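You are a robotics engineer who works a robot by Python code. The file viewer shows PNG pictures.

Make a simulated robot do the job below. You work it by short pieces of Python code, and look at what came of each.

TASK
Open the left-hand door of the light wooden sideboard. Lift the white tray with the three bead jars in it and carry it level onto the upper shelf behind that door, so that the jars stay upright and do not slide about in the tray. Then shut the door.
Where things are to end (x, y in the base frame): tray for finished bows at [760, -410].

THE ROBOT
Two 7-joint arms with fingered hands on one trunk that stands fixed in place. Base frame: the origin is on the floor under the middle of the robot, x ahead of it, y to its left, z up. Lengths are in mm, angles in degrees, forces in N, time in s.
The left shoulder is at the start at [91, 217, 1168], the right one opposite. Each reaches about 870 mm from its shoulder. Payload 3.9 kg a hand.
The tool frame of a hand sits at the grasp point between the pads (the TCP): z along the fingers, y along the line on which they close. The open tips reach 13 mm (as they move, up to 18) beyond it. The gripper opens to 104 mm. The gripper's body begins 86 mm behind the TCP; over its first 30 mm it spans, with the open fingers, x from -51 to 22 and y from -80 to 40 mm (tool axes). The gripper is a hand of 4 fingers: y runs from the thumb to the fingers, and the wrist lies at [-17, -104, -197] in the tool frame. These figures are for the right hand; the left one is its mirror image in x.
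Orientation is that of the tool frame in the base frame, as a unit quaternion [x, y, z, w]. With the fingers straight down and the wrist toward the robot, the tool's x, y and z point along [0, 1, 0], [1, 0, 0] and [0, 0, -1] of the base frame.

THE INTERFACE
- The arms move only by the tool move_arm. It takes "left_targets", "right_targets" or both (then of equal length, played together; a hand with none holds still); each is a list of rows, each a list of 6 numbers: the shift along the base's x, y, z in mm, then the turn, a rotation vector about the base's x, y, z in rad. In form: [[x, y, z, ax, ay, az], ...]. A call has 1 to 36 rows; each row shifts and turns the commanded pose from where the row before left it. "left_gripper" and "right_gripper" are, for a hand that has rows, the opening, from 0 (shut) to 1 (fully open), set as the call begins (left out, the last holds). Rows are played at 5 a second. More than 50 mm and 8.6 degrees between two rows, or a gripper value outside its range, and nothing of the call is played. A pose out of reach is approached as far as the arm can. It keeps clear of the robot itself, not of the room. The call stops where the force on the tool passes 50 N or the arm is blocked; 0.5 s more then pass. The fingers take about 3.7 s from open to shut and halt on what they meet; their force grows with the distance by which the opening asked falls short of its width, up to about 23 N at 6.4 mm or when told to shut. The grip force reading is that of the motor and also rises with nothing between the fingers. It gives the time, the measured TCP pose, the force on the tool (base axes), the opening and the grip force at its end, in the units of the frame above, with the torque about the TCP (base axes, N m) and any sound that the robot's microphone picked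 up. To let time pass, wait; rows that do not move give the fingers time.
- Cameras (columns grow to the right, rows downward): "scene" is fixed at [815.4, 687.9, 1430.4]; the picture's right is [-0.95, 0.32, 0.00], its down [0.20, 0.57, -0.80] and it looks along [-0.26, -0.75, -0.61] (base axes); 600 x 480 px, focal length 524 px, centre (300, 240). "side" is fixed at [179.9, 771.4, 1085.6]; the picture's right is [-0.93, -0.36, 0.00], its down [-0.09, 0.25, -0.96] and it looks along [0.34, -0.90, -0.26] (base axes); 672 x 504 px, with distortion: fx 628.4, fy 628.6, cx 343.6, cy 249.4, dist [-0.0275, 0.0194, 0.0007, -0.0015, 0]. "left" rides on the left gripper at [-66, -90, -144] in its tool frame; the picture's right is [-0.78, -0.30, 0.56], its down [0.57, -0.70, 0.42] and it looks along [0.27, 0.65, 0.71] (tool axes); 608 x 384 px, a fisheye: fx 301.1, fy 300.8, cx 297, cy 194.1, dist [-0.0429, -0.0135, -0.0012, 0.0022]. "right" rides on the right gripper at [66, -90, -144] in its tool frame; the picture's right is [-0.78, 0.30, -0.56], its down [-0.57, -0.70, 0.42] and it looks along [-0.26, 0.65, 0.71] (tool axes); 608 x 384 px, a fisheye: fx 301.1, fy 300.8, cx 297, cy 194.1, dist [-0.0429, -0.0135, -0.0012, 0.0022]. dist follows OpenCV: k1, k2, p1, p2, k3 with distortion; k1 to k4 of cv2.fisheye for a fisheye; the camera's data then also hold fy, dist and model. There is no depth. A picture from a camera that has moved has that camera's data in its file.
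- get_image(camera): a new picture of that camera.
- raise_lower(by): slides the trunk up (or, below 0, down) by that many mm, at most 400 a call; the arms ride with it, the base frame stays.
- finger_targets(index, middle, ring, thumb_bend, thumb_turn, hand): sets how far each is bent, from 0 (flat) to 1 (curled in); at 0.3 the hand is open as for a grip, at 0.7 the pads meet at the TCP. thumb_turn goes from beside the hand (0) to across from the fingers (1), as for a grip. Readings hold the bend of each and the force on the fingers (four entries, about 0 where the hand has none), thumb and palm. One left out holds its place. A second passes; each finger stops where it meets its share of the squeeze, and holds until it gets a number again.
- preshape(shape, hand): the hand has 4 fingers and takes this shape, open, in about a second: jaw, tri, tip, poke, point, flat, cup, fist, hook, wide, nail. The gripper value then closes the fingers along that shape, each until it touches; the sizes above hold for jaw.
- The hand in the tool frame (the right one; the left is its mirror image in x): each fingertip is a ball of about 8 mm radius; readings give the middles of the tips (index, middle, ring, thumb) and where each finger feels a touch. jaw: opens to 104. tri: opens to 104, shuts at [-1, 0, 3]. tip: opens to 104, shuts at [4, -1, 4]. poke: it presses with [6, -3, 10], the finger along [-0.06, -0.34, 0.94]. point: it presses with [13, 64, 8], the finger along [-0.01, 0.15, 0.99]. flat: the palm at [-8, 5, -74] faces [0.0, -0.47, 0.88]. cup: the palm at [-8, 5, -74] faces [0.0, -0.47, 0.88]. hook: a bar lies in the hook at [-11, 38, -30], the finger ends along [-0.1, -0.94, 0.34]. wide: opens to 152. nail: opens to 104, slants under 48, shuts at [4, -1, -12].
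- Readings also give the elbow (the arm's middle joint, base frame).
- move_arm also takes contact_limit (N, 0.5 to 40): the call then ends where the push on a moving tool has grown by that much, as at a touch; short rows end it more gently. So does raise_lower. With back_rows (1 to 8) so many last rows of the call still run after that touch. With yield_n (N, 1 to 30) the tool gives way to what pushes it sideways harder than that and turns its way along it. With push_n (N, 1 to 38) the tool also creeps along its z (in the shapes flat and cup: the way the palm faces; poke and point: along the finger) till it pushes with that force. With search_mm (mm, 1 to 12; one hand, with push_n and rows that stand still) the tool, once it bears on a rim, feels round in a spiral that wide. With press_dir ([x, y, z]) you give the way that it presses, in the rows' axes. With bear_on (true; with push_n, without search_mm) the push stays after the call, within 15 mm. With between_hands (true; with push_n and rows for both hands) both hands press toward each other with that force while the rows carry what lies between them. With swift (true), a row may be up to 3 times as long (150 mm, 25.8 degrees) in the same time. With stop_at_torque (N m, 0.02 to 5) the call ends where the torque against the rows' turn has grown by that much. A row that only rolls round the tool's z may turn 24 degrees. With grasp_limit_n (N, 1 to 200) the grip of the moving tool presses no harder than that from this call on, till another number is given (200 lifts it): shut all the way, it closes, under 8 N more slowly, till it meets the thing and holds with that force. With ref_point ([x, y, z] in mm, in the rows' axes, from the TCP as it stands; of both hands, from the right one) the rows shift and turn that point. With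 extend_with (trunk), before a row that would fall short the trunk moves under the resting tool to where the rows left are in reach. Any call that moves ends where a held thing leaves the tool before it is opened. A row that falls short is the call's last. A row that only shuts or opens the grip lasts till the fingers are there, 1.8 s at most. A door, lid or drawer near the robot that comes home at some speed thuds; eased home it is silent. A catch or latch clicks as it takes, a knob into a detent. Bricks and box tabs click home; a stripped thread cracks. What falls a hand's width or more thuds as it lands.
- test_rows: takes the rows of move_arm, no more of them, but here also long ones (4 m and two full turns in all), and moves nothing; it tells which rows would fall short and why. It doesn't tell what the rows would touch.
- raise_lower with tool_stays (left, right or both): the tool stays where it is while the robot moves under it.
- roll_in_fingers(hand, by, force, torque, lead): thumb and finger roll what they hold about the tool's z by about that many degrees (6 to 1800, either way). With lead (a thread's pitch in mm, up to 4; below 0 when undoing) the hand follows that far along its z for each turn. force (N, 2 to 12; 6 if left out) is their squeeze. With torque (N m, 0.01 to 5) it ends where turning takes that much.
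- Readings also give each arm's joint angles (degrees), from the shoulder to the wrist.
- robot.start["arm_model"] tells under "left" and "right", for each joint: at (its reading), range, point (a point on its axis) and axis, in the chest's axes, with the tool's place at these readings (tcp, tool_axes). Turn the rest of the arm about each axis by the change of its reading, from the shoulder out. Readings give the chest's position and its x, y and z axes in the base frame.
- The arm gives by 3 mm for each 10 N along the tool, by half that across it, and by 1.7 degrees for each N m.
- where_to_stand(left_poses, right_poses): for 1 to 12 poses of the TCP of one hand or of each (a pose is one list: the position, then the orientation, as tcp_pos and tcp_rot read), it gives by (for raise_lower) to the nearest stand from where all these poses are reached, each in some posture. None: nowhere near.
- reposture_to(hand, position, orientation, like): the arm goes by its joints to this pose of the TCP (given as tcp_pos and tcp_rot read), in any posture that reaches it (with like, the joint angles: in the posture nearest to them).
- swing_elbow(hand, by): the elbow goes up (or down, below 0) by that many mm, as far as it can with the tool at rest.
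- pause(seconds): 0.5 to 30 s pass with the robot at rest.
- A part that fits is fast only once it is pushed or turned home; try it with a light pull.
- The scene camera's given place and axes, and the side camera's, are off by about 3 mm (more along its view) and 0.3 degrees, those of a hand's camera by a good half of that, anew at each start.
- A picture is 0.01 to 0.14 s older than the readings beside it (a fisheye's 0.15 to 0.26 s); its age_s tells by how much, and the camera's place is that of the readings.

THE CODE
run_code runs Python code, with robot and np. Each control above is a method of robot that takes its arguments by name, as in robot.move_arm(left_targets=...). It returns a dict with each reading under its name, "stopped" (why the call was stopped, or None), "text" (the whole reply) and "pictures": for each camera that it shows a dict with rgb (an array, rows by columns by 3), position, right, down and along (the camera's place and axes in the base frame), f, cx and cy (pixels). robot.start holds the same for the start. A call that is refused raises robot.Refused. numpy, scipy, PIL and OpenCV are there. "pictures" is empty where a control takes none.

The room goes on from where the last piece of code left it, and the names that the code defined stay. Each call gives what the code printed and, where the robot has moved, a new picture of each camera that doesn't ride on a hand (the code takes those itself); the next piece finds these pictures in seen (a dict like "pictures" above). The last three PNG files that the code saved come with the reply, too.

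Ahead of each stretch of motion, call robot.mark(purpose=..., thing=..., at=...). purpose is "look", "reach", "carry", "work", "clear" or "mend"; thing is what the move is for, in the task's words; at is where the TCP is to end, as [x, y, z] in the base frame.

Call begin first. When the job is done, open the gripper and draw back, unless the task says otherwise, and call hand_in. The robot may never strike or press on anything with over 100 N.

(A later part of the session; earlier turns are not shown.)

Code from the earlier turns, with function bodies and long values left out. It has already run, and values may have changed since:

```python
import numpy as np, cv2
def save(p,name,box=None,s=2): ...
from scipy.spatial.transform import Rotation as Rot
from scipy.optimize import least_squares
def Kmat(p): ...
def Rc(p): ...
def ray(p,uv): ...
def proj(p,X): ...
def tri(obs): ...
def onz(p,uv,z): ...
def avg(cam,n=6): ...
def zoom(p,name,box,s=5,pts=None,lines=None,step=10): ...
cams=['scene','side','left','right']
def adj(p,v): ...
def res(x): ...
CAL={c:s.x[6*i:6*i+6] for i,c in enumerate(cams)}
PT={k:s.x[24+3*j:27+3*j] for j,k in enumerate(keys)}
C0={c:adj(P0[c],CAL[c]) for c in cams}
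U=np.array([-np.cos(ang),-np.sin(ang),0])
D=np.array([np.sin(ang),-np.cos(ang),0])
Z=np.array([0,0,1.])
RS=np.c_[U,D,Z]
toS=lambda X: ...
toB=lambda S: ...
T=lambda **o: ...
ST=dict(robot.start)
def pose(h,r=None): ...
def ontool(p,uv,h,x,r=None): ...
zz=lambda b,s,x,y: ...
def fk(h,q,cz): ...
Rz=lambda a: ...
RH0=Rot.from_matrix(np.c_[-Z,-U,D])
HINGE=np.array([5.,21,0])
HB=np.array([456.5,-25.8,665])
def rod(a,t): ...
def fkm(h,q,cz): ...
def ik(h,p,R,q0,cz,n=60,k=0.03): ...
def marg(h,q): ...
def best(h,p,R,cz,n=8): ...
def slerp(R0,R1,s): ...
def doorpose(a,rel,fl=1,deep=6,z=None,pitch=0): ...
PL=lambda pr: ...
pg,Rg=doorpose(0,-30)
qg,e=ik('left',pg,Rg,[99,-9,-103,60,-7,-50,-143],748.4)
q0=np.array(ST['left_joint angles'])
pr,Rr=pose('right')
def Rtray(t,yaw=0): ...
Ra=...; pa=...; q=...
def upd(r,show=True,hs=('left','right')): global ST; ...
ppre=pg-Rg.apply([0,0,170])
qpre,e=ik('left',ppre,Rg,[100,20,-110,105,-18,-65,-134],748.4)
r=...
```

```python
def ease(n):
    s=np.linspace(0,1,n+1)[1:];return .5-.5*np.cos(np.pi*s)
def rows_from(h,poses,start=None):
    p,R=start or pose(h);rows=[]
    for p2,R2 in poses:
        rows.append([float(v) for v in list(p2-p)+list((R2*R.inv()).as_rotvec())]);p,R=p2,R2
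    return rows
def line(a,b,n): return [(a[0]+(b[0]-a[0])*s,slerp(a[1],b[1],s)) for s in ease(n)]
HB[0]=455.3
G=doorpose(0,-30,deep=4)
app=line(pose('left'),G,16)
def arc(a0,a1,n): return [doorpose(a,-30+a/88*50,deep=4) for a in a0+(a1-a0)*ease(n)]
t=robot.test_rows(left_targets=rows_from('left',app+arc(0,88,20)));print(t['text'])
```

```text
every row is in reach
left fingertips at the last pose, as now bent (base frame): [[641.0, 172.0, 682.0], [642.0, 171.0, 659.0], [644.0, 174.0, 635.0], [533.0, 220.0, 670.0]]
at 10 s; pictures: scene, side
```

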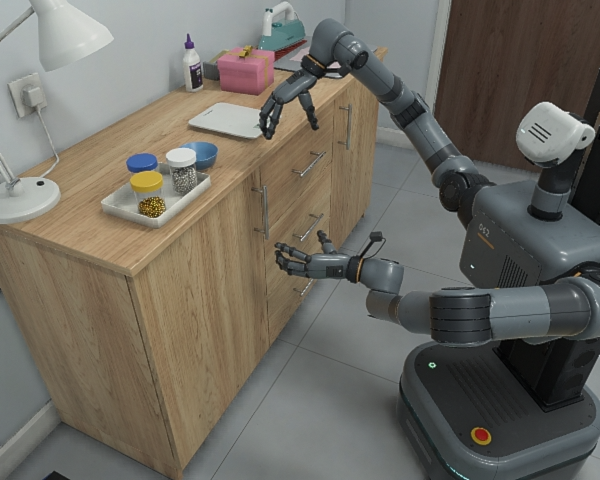

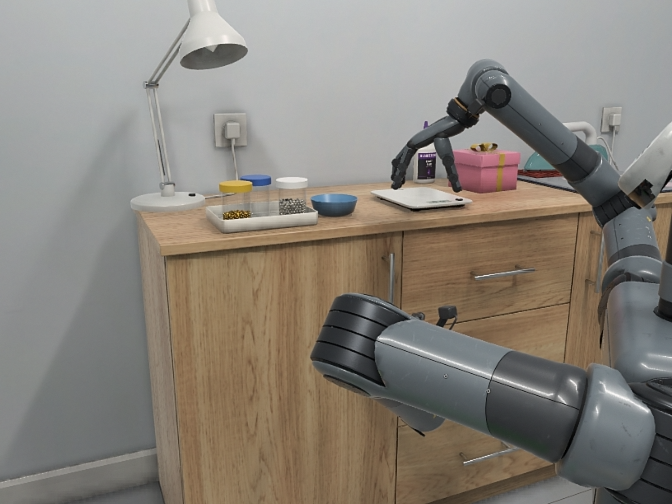

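```python
robot.mark(purpose='reach',thing='left-hand door of the sideboard',at=G[0].tolist())
r=upd(robot.move_arm(left_targets=rows_from('left',app),left_gripper=0.3),hs=('left',))
pl=adj(avg('left',4),CAL['left'])
zoom(pl,'a.png',(200,100,560,384),3.5,pts=[PT['htop'],PT['hbot'],PT['p1'],PT['p2']],step=50,lines=[[toB([455.3,-25.8,570]),toB([455.3,-25.8,737])]])
zoom(adj(avg('scene',4),CAL['scene']),'b.png',(230,160,380,280),7)
```

```text
time: 13.9
left_tcp_pos: [534.3, -429.7, 669.8]
left_tcp_rot: [0.43, 0.56, -0.43, 0.562]
left_contact_force: [-0.3, 0.4, -0.4]
left_ft_torque: [0.03, -0.01, 0.01]
left_grip_width: 30.9
left_gripper_force: 0.1
left_shape: jaw
left_bend: [0.58, 0.58, 0.58, 0.58, 1.0]
left_finger forces: [0.1, 0.0, 0.0, 0.0, 0.1, 0.0]
left_fingertips: [[-8.7, 22.6, 4.0], [10.9, 22.6, 3.9], [32.3, 24.2, 0.4], [-0.1, -24.1, 2.8]]
left_joint angles: [98.6, -8.6, -103.5, 59.7, -7.7, -50.8, -142.9]
left_elbow: [340.3, 59.4, 756.5]
left joints allow a turn about the tool's z of: [0.0, -110.0]
trunk travel left (down, up): [-200.0, 740.0]
chest position: [-0.5, -0.6, 746.2]
at 14 s; pictures: scene, side, a.png, b.png
```

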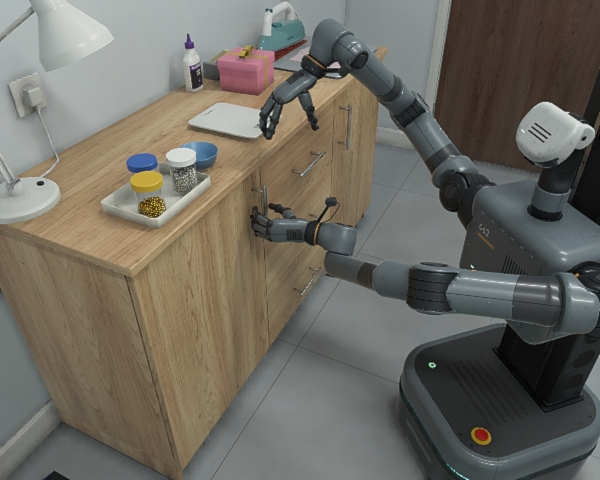

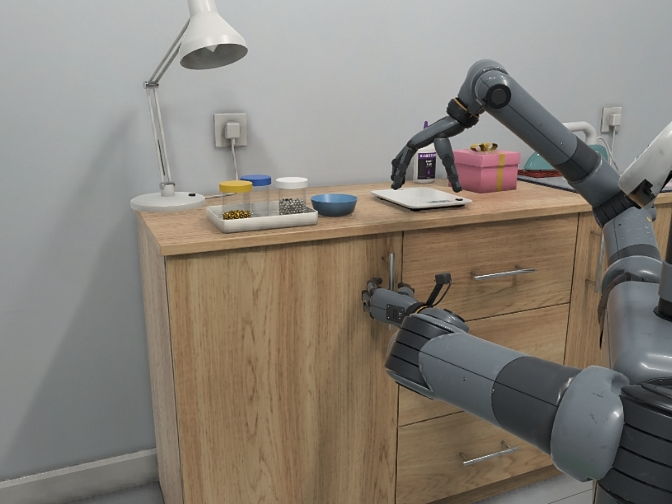

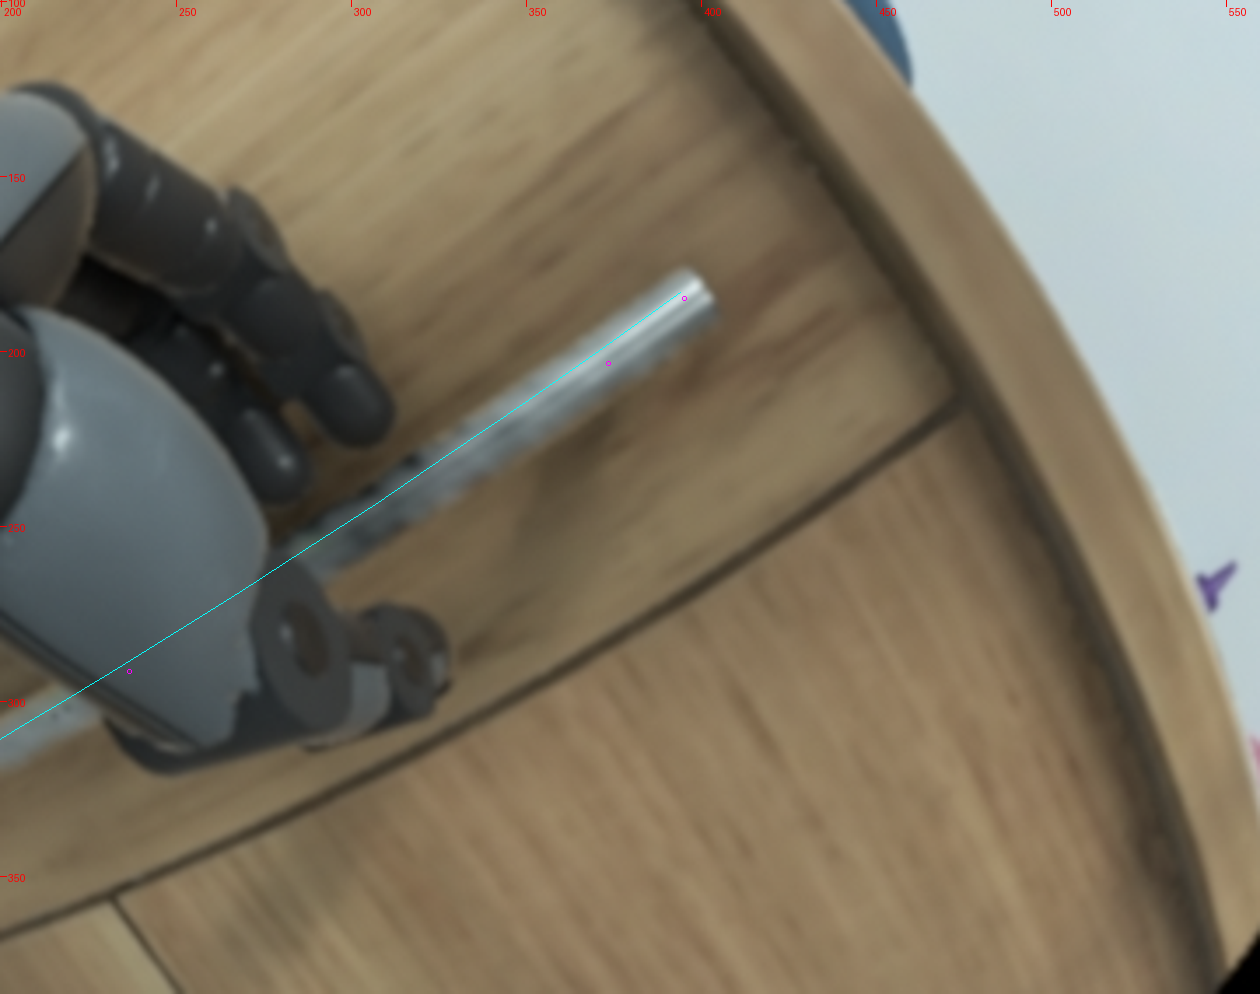

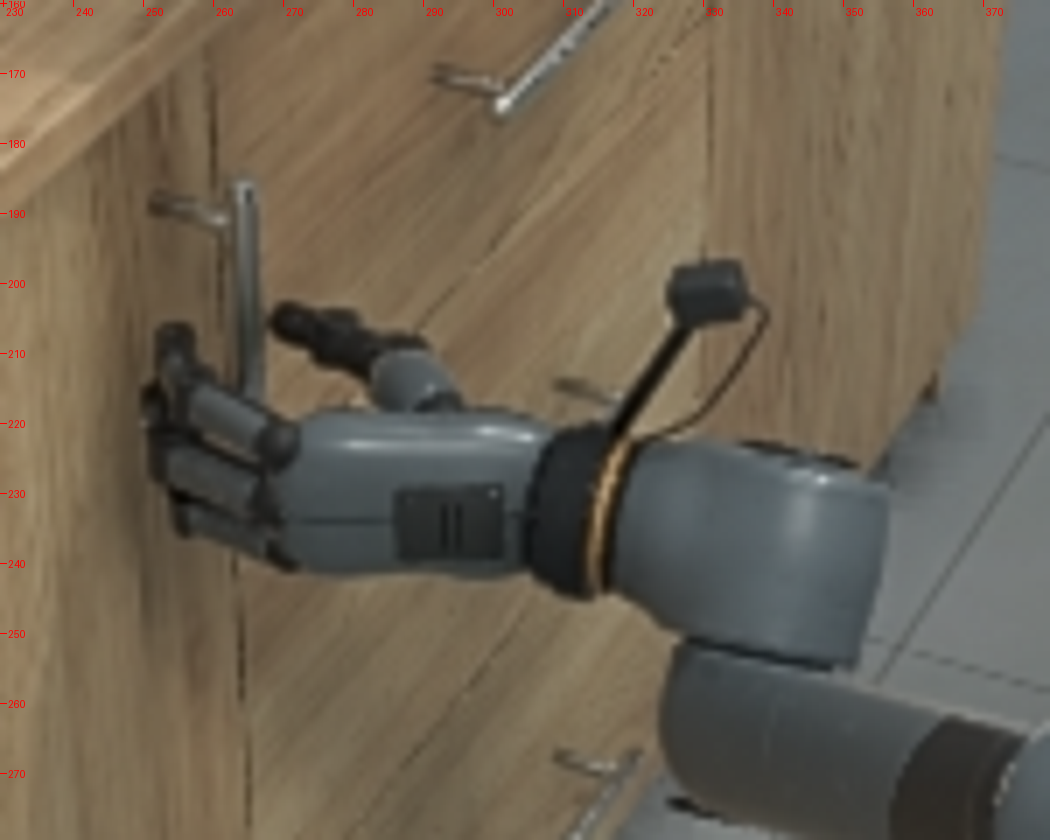

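```python
HANDPICS=[('left',dict(ST),pl,adj(avg('scene',4),CAL['scene']))]
HB[0]=456.5;HB[2]=669.5
def arc(a0,a1,n): return [doorpose(a,-30+a/88*50,deep=5) for a in a0+(a1-a0)*ease(n)]
G=doorpose(0,-30,deep=5)
r=upd(robot.move_arm(left_targets=rows_from('left',[G]*6),left_gripper=0.0),hs=('left',))
if 6<ST['left_grip_width']<20:
    robot.mark(purpose='work',thing='left-hand door of the sideboard',at=arc(0,88,2)[-1][0].tolist())
    r=upd(robot.move_arm(left_targets=rows_from('left',arc(0,35,20),G),yield_n=6),hs=('left',))
    print('planned',arc(0,35,2)[-1][0],arc(0,35,2)[-1][1].as_quat())
    pl=adj(avg('left',4),CAL['left'])
    zoom(pl,'a.png',(0,0,608,384),2.2,step=50)
```

```text
time: 15.6
left_tcp_pos: [529.5, -435.2, 669.4]
left_tcp_rot: [0.432, 0.562, -0.432, 0.558]
left_contact_force: [-1.9, -6.2, 2.0]
left_mean force: [-0.44, -1.12, 0.11]
left_ft_torque: [-0.03, -0.04, 0.08]
left_grip_width: 2.2
left_gripper_force: 23.2
left_shape: jaw
left_bend: [0.71, 0.71, 0.7, 0.68, 1.0]
left_finger forces: [9.5, 2.5, 2.0, 0.1, 16.6, 0.0]
left_fingertips: [[-7.2, 5.5, 3.0], [11.5, 4.6, 2.1], [30.6, 7.3, -0.1], [-0.4, -6.4, 1.2]]
left_touch: [[-7.1, 3.5, -4.6], [9.6, 3.1, -4.1], [30.1, 5.4, -5.9], [-1.2, -3.8, -6.5]]
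left_joint angles: [98.8, -9.3, -103.3, 59.0, -7.0, -50.1, -143.3]
left_elbow: [334.3, 57.9, 753.1]
left joints allow a turn about the tool's z of: [0.0, -110.0]
trunk travel left (down, up): [-200.0, 740.0]
chest position: [-1.3, -0.3, 747.6]
at 16 s; pictures: scene, side
```

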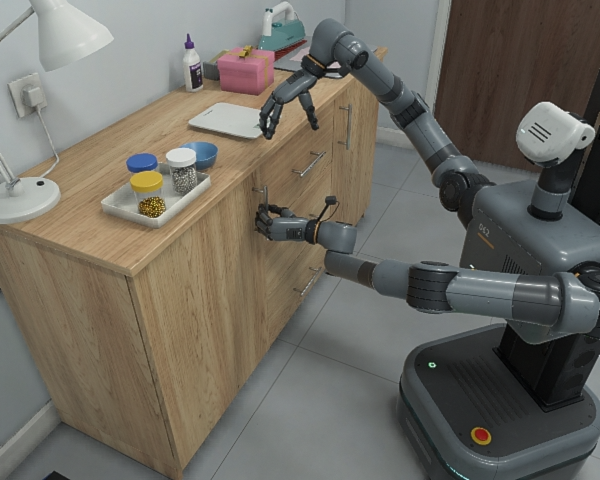

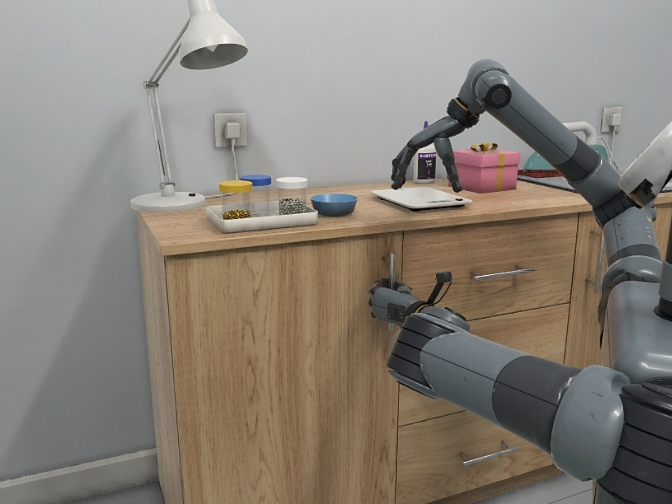

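```python
pl=adj(avg('left',4),CAL['left']);ps=adj(avg('scene',4),CAL['scene'])
HANDPICS.append(('left',dict(ST),pl,ps))
t,R=pose('left');print(R.inv().apply(toB(HB)-t))
zoom(pl,'a.png',(200,100,560,384),3.5,pts=t+R.apply(ST['left_fingertips']),step=50,lines=[[toB([456.5,-25.8,570]),toB([456.5,-25.8,737])]])
zoom(ps,'b.png',(230,160,380,280),7,pts=t+R.apply(ST['left_fingertips']))
```

```text
[-0.08  5.47 -8.22]
at 16 s; pictures: a.png, b.png
```

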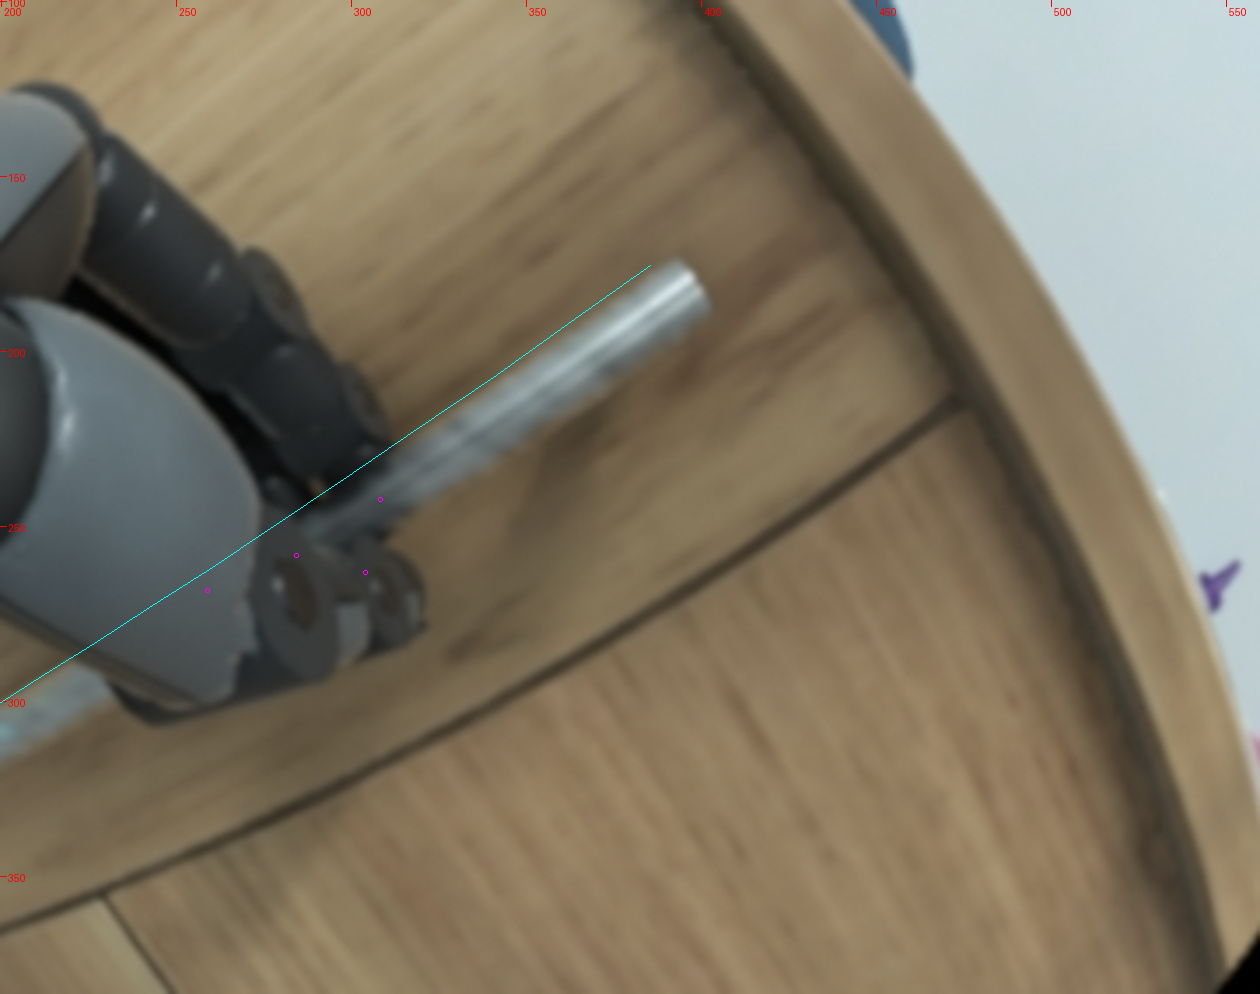

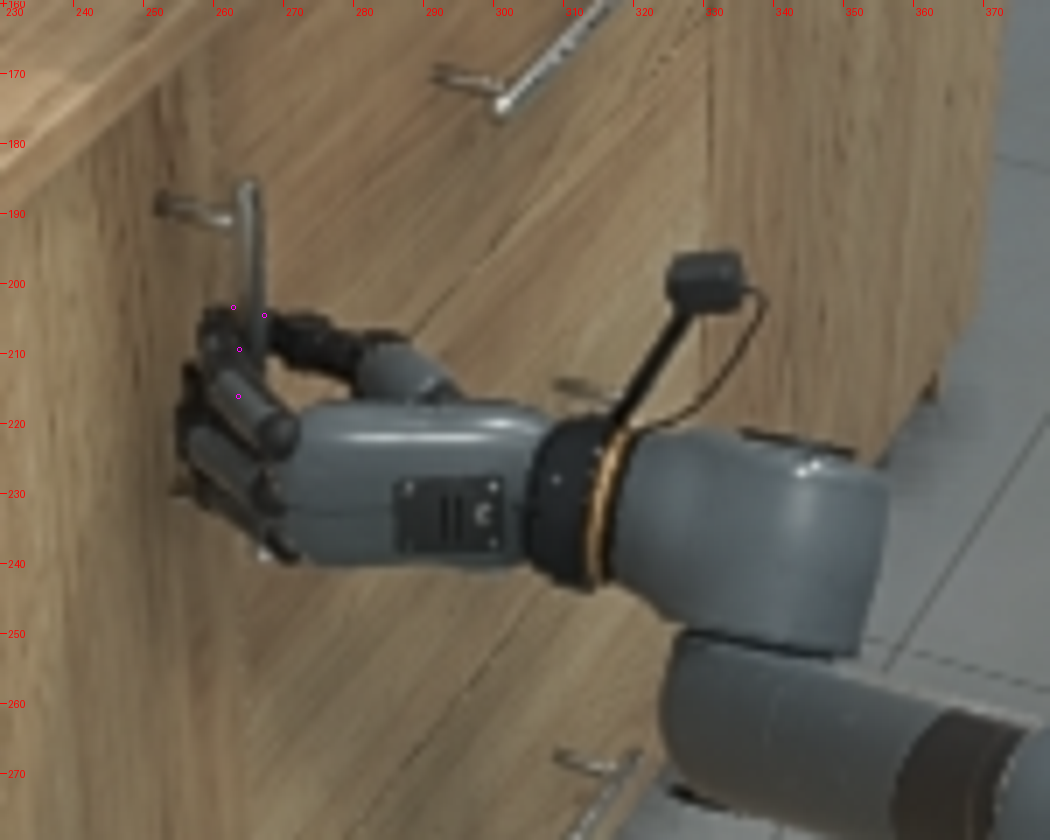

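```python
def dp(a): return doorpose(a,-30+a/88*50,deep=10)
def arc(a0,a1,n): return [dp(a) for a in a0+(a1-a0)*ease(n)]
robot.mark(purpose='work',thing='left-hand door of the sideboard',at=dp(88)[0].tolist())
r=upd(robot.move_arm(left_targets=rows_from('left',arc(0,45,22),dp(0)),yield_n=6),hs=('left',))
print('planned',dp(45)[0],dp(45)[1].as_quat())
pl=adj(avg('left',4),CAL['left']);PD45={c:adj(avg(c,4),CAL[c]) for c in cams}
zoom(pl,'a.png',(0,0,608,384),2.2,step=50)
zoom(PD45['right'],'b.png',(0,0,608,384),2.2,step=50)
```

```text
time: 20.4
left_tcp_pos: [426.8, -101.4, 669.9]
left_tcp_rot: [0.514, 0.49, -0.513, 0.483]
left_contact_force: [0.9, -0.5, 0.3]
left_ft_torque: [0.02, 0.02, -0.03]
left_grip_width: 0.0
left_gripper_force: 23.1
left_shape: jaw
left_bend: [0.71, 0.72, 0.72, 0.71, 1.0]
left_finger forces: [2.7, 0.0, 0.0, 0.0, 0.7, 0.1]
left_fingertips: [[-6.7, 4.1, 3.2], [10.8, 3.1, 2.0], [29.8, 2.3, -0.6], [1.5, -3.2, 0.8]]
left_touch: [[-8.1, 8.4, -16.2], -, -, [0.1, -3.7, -17.9]]
left_joint angles: [93.0, 63.8, -114.0, 128.4, -59.2, -42.5, -122.1]
left_elbow: [311.0, 400.1, 823.2]
left joints allow a turn about the tool's z of: [150.0, -360.0]
trunk travel left (down, up): [-200.0, 740.0]
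chest position: [0.6, 0.1, 746.8]
planned [ 433.91 -102.52  669.5 ] [ 0.52  0.48 -0.52  0.48]
at 20 s; pictures: scene, side, a.png, b.png
```

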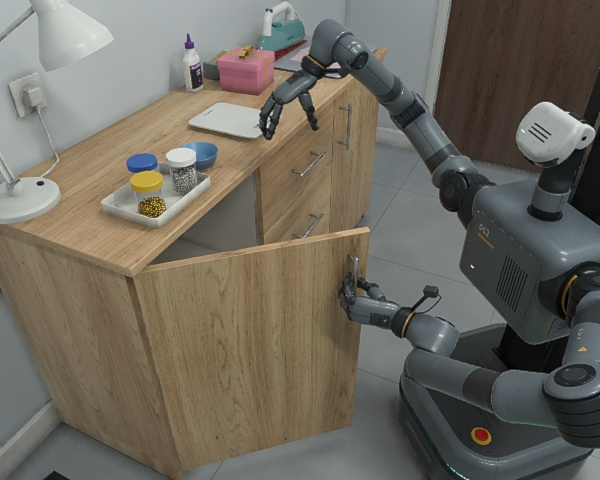

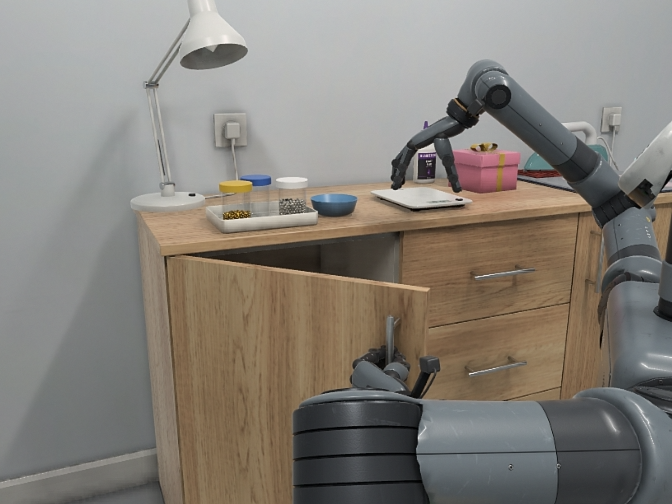

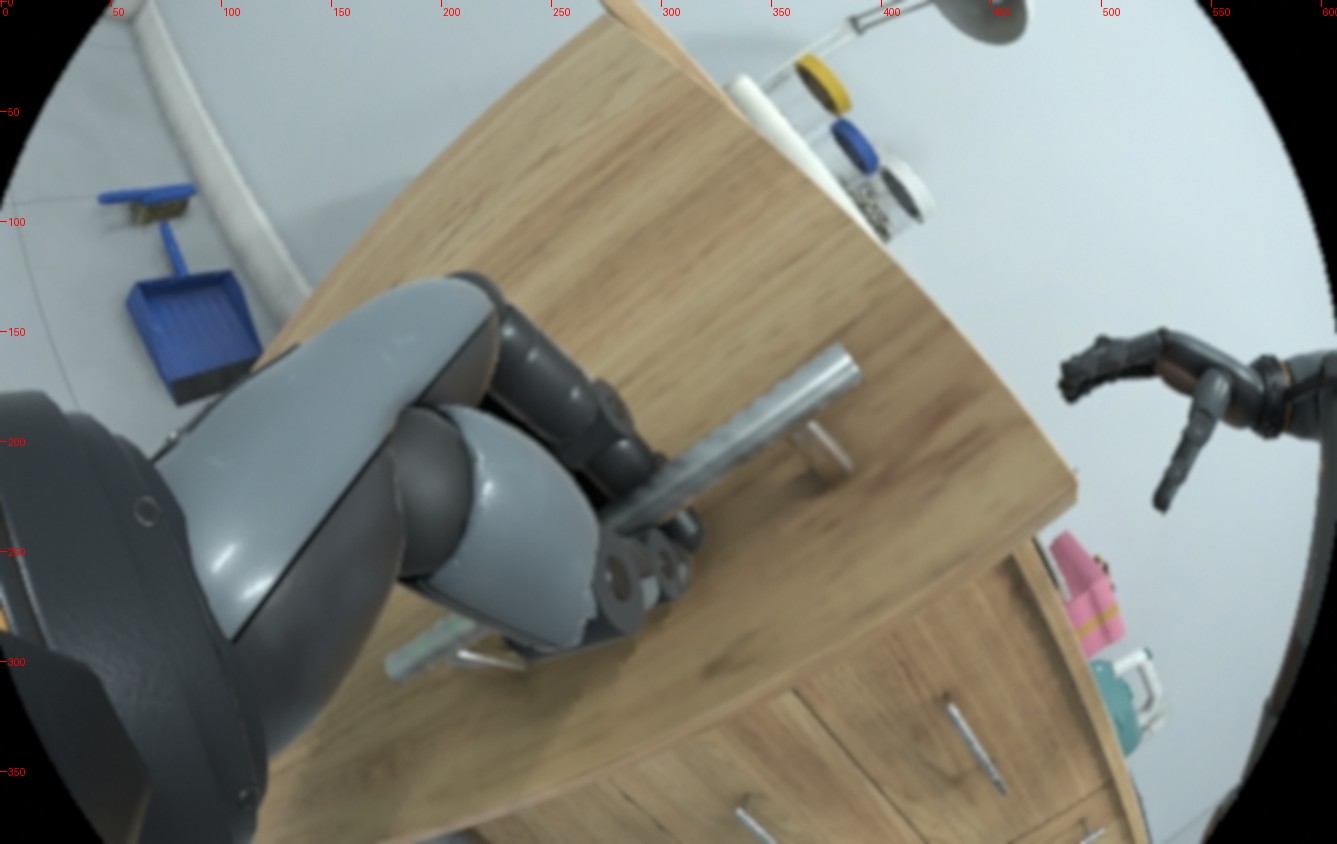

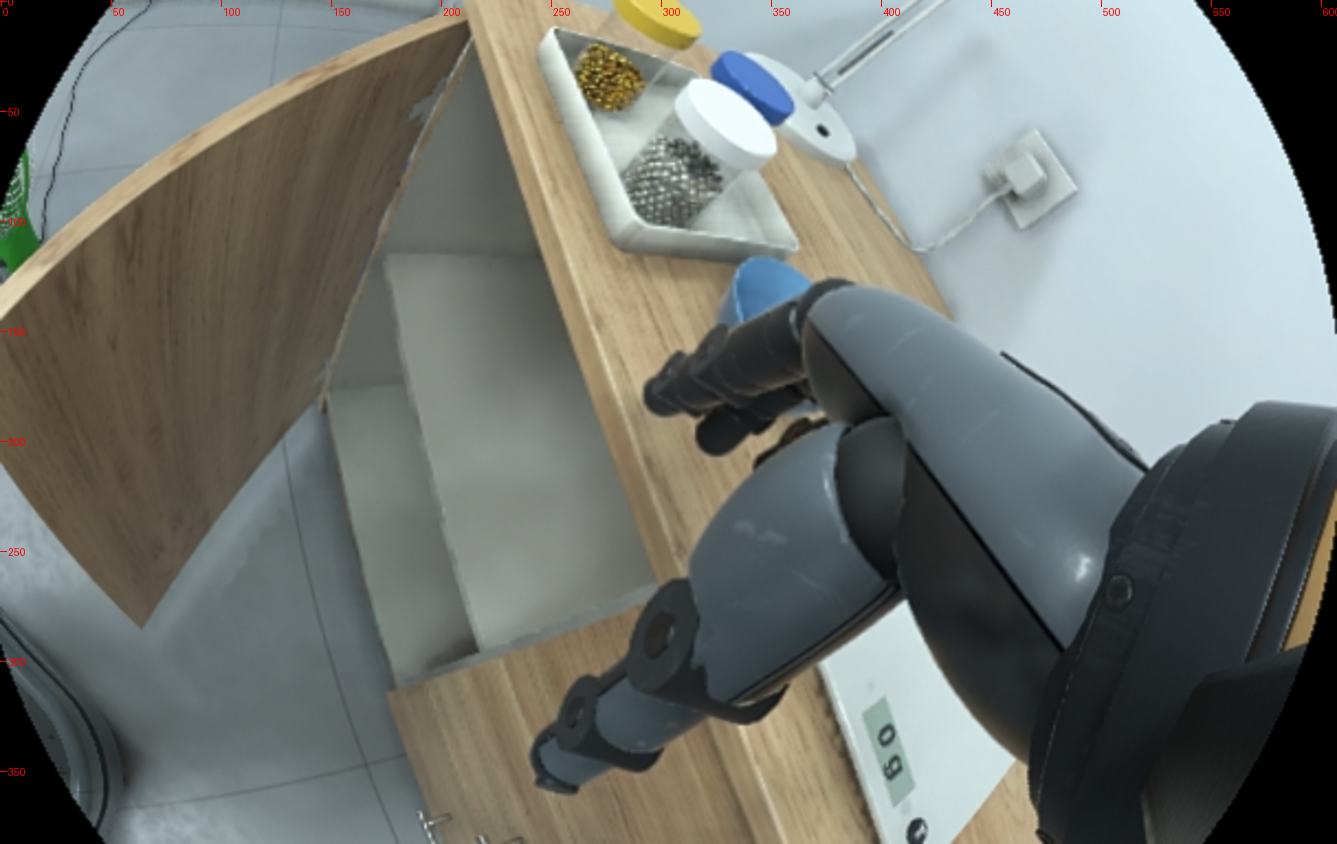

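```python
t,R=pose('left');print('bar',toS(t+R.apply([0,2,-18.5])))
T2=lambda P,**o:(lambda r:(toS(r[0]).round(1),r[1]))(tri([(P[c],np.array(uv)) for c,uv in o.items()]))
print(T2(PD45,scene=(356.5,258.5),side=(389.5,317.5),left=(850/2.2-.5,360/2.2-.5)))
print('corner',T2(PD45,scene=(370,231.5),side=(427,291),left=(1076/2.2-.5,480/2.2-.5)))
sw=lambda z:[toB(HINGE+Rz(-a).apply([497,-9,z])) for a in range(60,101,5)]
zoom(C0['left'],'a.png',(220,250,480,384),5,lines=[sw(65),sw(200),sw(350)])
zoom(C0['right'],'b.png',(0,20,160,240),5,lines=[sw(65),sw(200),sw(350)])
```

```text
bar [ 287.95 -341.57  670.03]
(array([ 284. , -345.1,  739.3]), [[0.1, -0.2], [1.0, -0.9], [-4.6, -1.2]])
corner (array([ 343. , -350.7,  772.8]), [[0.2, -0.4], [-0.0, 0.4], [-0.9, -0.7]])
at 20 s; pictures: a.png, b.png
```

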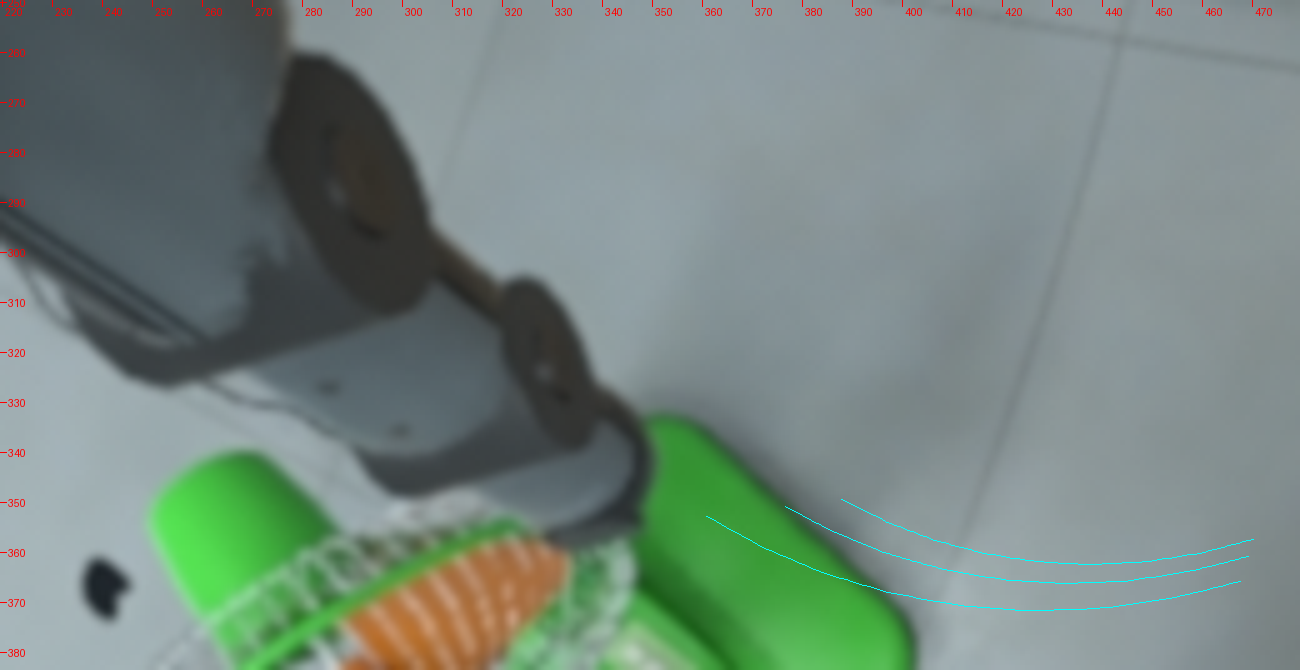

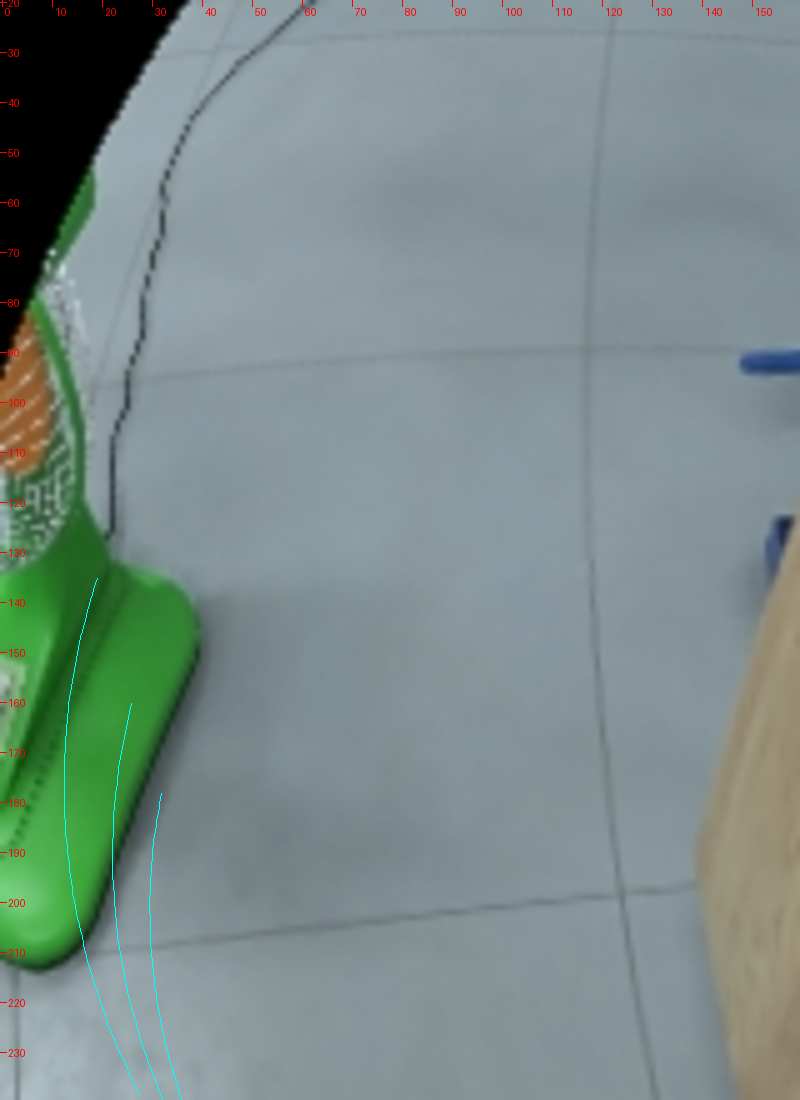

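```python
print('motor',tri([(C0['left'],np.array((272,341))),(C0['right'],np.array((18,56)))]))
print('basecorner',tri([(C0['left'],np.array((355,333))),(C0['right'],np.array((38,141)))]))
print('basecorner',tri([(C0['left'],np.array((401,375))),(C0['right'],np.array((15,210)))]))
print('panel',tri([(C0['left'],np.array((346,376))),(C0['right'],np.array((5,151)))]))
print('blade',tri([(C0['left'],np.array((332,362))),(C0['right'],np.array((6,113)))]))
zoom(C0['left'],'a.png',(235,325,410,384),8)
zoom(C0['right'],'b.png',(0,40,60,220),6)
zoom(PD45['right'],'c.png',(0,50,60,150),9)
```

```text
motor (array([738.1, 477.3, 485.8]), [[0.0, -0.2], [-0.1, 0.1]])
basecorner (array([731.9, 358.4, 100.5]), [[-0.0, -0.0], [-0.0, 0.0]])
basecorner (array([477.4, 296.2, -35.6]), [[0.0, 1.4], [1.0, -0.7]])
panel (array([579.6, 455.2, 115.5]), [[0.1, -1.3], [-1.0, 0.5]])
blade (array([609.1, 348.3, 406.9]), [[-0.0, 1.1], [0.8, -0.4]])
at 20 s; pictures: a.png, b.png, c.png
```

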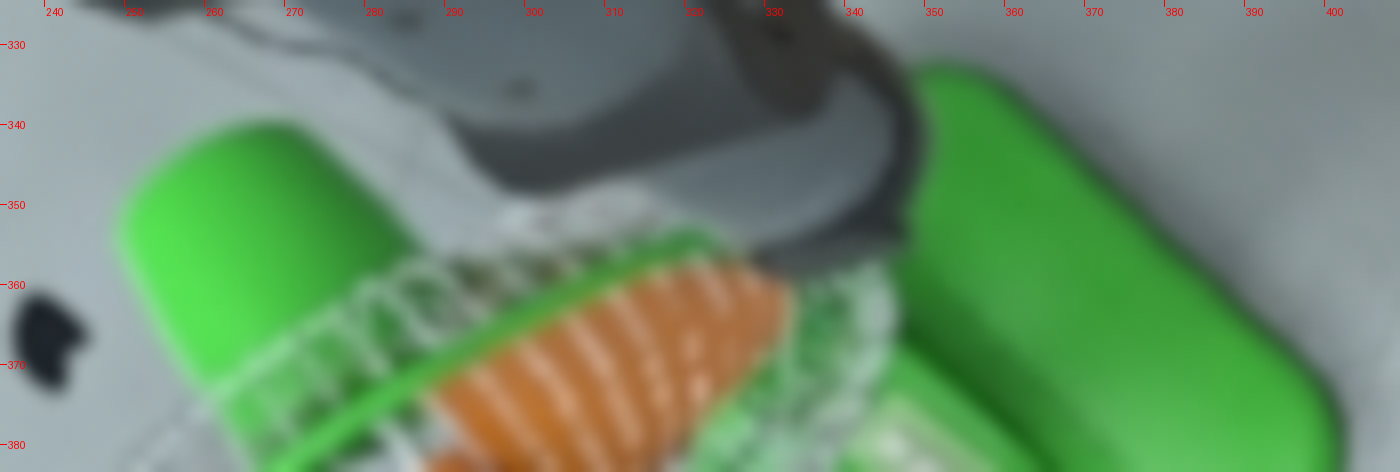

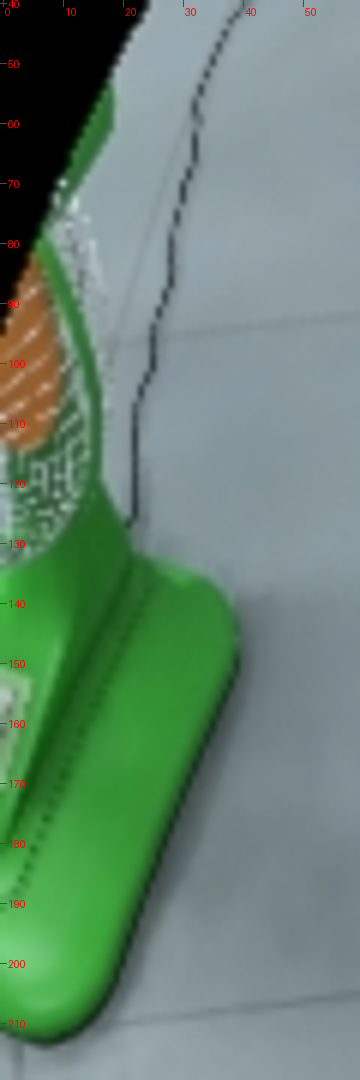

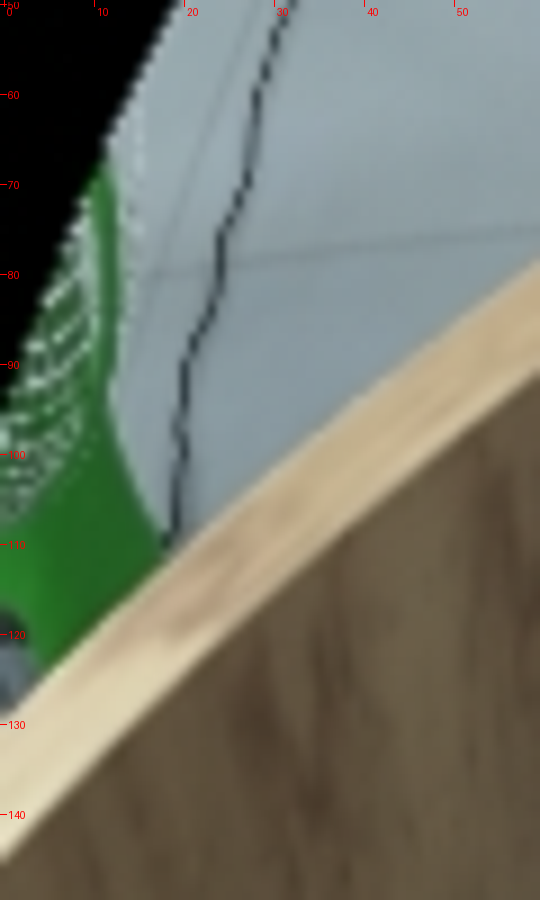

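```python
obs=[(C0['left'],zz((235,325),8,*xy)) for xy in [(290,462),(400,385),(500,325),(600,268),(690,240),(730,255)]]
obs+=[(C0['right'],zz((0,40),6,*xy)) for xy in [(40,243),(70,300),(90,360),(97,410),(96,460)]]
obs+=[(PD45['right'],zz((0,50),9,*xy)) for xy in [(103,165),(112,230),(113,300),(107,370)]]
def ring(x,n=720):
    c=x[:3];r=x[3];R=Rz(x[4])*Rot.from_rotvec([0,np.radians(x[5]),0]);t=np.linspace(0,2*np.pi,n)
    return c+R.apply(np.c_[0*t,r*np.cos(t),r*np.sin(t)])
def dpoly(P,uv):
    a=P[:-1];b=P[1:];d=b-a;s=np.clip(((uv-a)*d).sum(1)/((d*d).sum(1)+1e-12),0,1);return np.linalg.norm(a+d*s[:,None]-uv,axis=1).min()
def f(x):
    X=ring(x,180);return [dpoly(proj(p,X),np.array(uv)) for p,uv in obs]+[(x[4]-22)/8,x[5]/8]
for x0 in ([600,480,430,160,22,0],[620,520,400,190,15,5],[600,450,480,140,25,-5]):
    s=least_squares(f,x0,x_scale=[10,10,10,10,1,1]);print(s.x,s.cost)
FAN=s.x;X=ring(FAN)
HINGE=np.array([5.,21,0])
for rel1 in (20,35,50,65):
  q=np.array(ST['left_joint angles'])
  for a in np.arange(46,91,2):
    rel=-6+(a-46)/(86-46)*(rel1+6)
    q,e=ik('left',*doorpose(a,rel,deep=18),q,747,k=0.003)
    if a in (74,80,86):
        t,R,pts,ax=fkm('left',q,747);print(rel1,a,round(rel),q.round(),'wrist',pts[5].round(),'dist ring',np.linalg.norm(X-pts[5],axis=1).min().round(),'ball',(np.linalg.norm(FAN[:3]-pts[5])-FAN[3]).round())
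```

```text
[523.59 690.36 486.74 371.33  18.19 -13.07] 4.44481577760346
[602.4  617.38 507.97 306.22   5.08 -10.86] 8.636363647635044
[523.59 690.35 486.74 371.32  18.19 -13.07] 4.444815832233319
20 74 12 [ 103.   84. -122.  104. -134.  -49.  -41.] wrist [467. 322. 653.] dist ring 128.0 ball 37.0
20 80 16 [ 101.   81. -121.   93. -138.  -57.  -35.] wrist [504. 361. 653.] dist ring 82.0 ball -2.0
20 86 20 [  98.   76. -120.   80. -141.  -66.  -29.] wrist [544. 396. 653.] dist ring 47.0 ball -33.0
35 74 23 [ 100.   90. -119.  111. -125.  -39.  -51.] wrist [431. 309. 653.] dist ring 165.0 ball 54.0
35 80 29 [  99.   88. -119.  103. -131.  -44.  -44.] wrist [460. 347. 653.] dist ring 126.0 ball 16.0
35 86 35 [  98.   85. -119.   93. -134.  -49.  -38.] wrist [493. 381. 653.] dist ring 90.0 ball -19.0
50 74 33 [  93.   94. -114.  118. -109.  -32.  -69.] wrist [398. 291. 653.] dist ring 203.0 ball 79.0
50 80 42 [  93.   94. -114.  112. -114.  -33.  -62.] wrist [420. 323. 653.] dist ring 170.0 ball 44.0
50 86 50 [  93.   93. -114.  104. -118.  -35.  -56.] wrist [447. 352. 653.] dist ring 137.0 ball 13.0
65 74 44 [  87.   95. -113.  124.  -84.  -33.  -96.] wrist [369. 267. 653.] dist ring 239.0 ball 109.0
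65 80 54 [  86.   96. -112.  119.  -85.  -33.  -94.] wrist [387. 292. 653.] dist ring 212.0 ball 81.0
65 86 65 [  85.   96. -110.  114.  -83.  -32.  -92.] wrist [409. 313. 653.] dist ring 183.0 ball 56.0
at 20 s; pictures: none, as the robot has not moved
```

```python
HINGE=np.array([2.,12.5,0])
t,R=pose('left');yaw=np.degrees((R*RH0.inv()).as_rotvec()[2]);a0=46.4;rel0=yaw+a0;print(yaw,rel0)
def dp2(a): return doorpose(a,rel0+(a-a0)/(86-a0)*(63-rel0),deep=17)
print(dp2(a0)[0],t)
path=[dp2(a) for a in a0+(86-a0)*ease(20)]
rows=rows_from('left',path,dp2(a0))
tt=robot.test_rows(left_targets=rows)['text'];print(tt)
if tt.startswith('every'):
    robot.mark(purpose='work',thing='left-hand door of the sideboard',at=path[-1][0].tolist())
    r=upd(robot.move_arm(left_targets=rows,yield_n=6),hs=('left',))
    print(path[-1][0],path[-1][1].as_quat())
    PD={c:adj(avg(c,6),CAL[c]) for c in cams}
    zoom(PD['left'],'a.png',(0,0,608,384),2.2,step=50)
    zoom(PD['right'],'b.png',(100,0,400,340),3.5,step=20)
    zoom(PD['side'],'c.png',(200,200,460,504),4,step=20)
```

```text
-47.89281224784358 -1.492812247843581
[428.02 -98.78 669.5 ] [ 426.8 -101.4  669.9]
every row is in reach
left fingertips at the last pose, as now bent (base frame): [[575.0, 177.0, 677.0], [573.0, 178.0, 659.0], [571.0, 180.0, 640.0], [567.0, 176.0, 669.0]]
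time: 22.9
left_tcp_pos: [463.6, 27.0, 670.4]
left_tcp_rot: [0.469, 0.534, -0.47, 0.523]
left_contact_force: [3.2, -2.6, 0.6]
left_ft_torque: [-0.01, 0.05, -0.02]
left_grip_width: 0.0
left_gripper_force: 23.0
left_shape: jaw
left_bend: [0.71, 0.71, 0.72, 0.73, 1.0]
left_finger forces: [4.3, 0.0, 0.8, 0.0, 0.3, 0.1]
left_fingertips: [[-6.9, 5.8, 2.4], [10.9, 2.2, 3.7], [29.7, 3.0, -1.1], [0.8, -2.5, 0.2]]
left_touch: [[-8.3, 8.9, -15.0], -, [31.0, 7.0, -11.7], -]
left_joint angles: [88.9, 88.9, -114.6, 131.1, -77.0, -34.8, -107.5]
left_elbow: [207.7, 478.0, 829.3]
left joints allow a turn about the tool's z of: [150.0, -330.0]
trunk travel left (down, up): [-200.0, 740.0]
chest position: [0.2, -0.8, 747.0]
stopped in row 11 (left hand): the held thing left the tool; the commanded pose is now the measured one
[571.76 179.63 669.5 ] [ 0.4   0.59 -0.4   0.59]
at 23 s; pictures: scene, side, a.png, b.png, c.png
```

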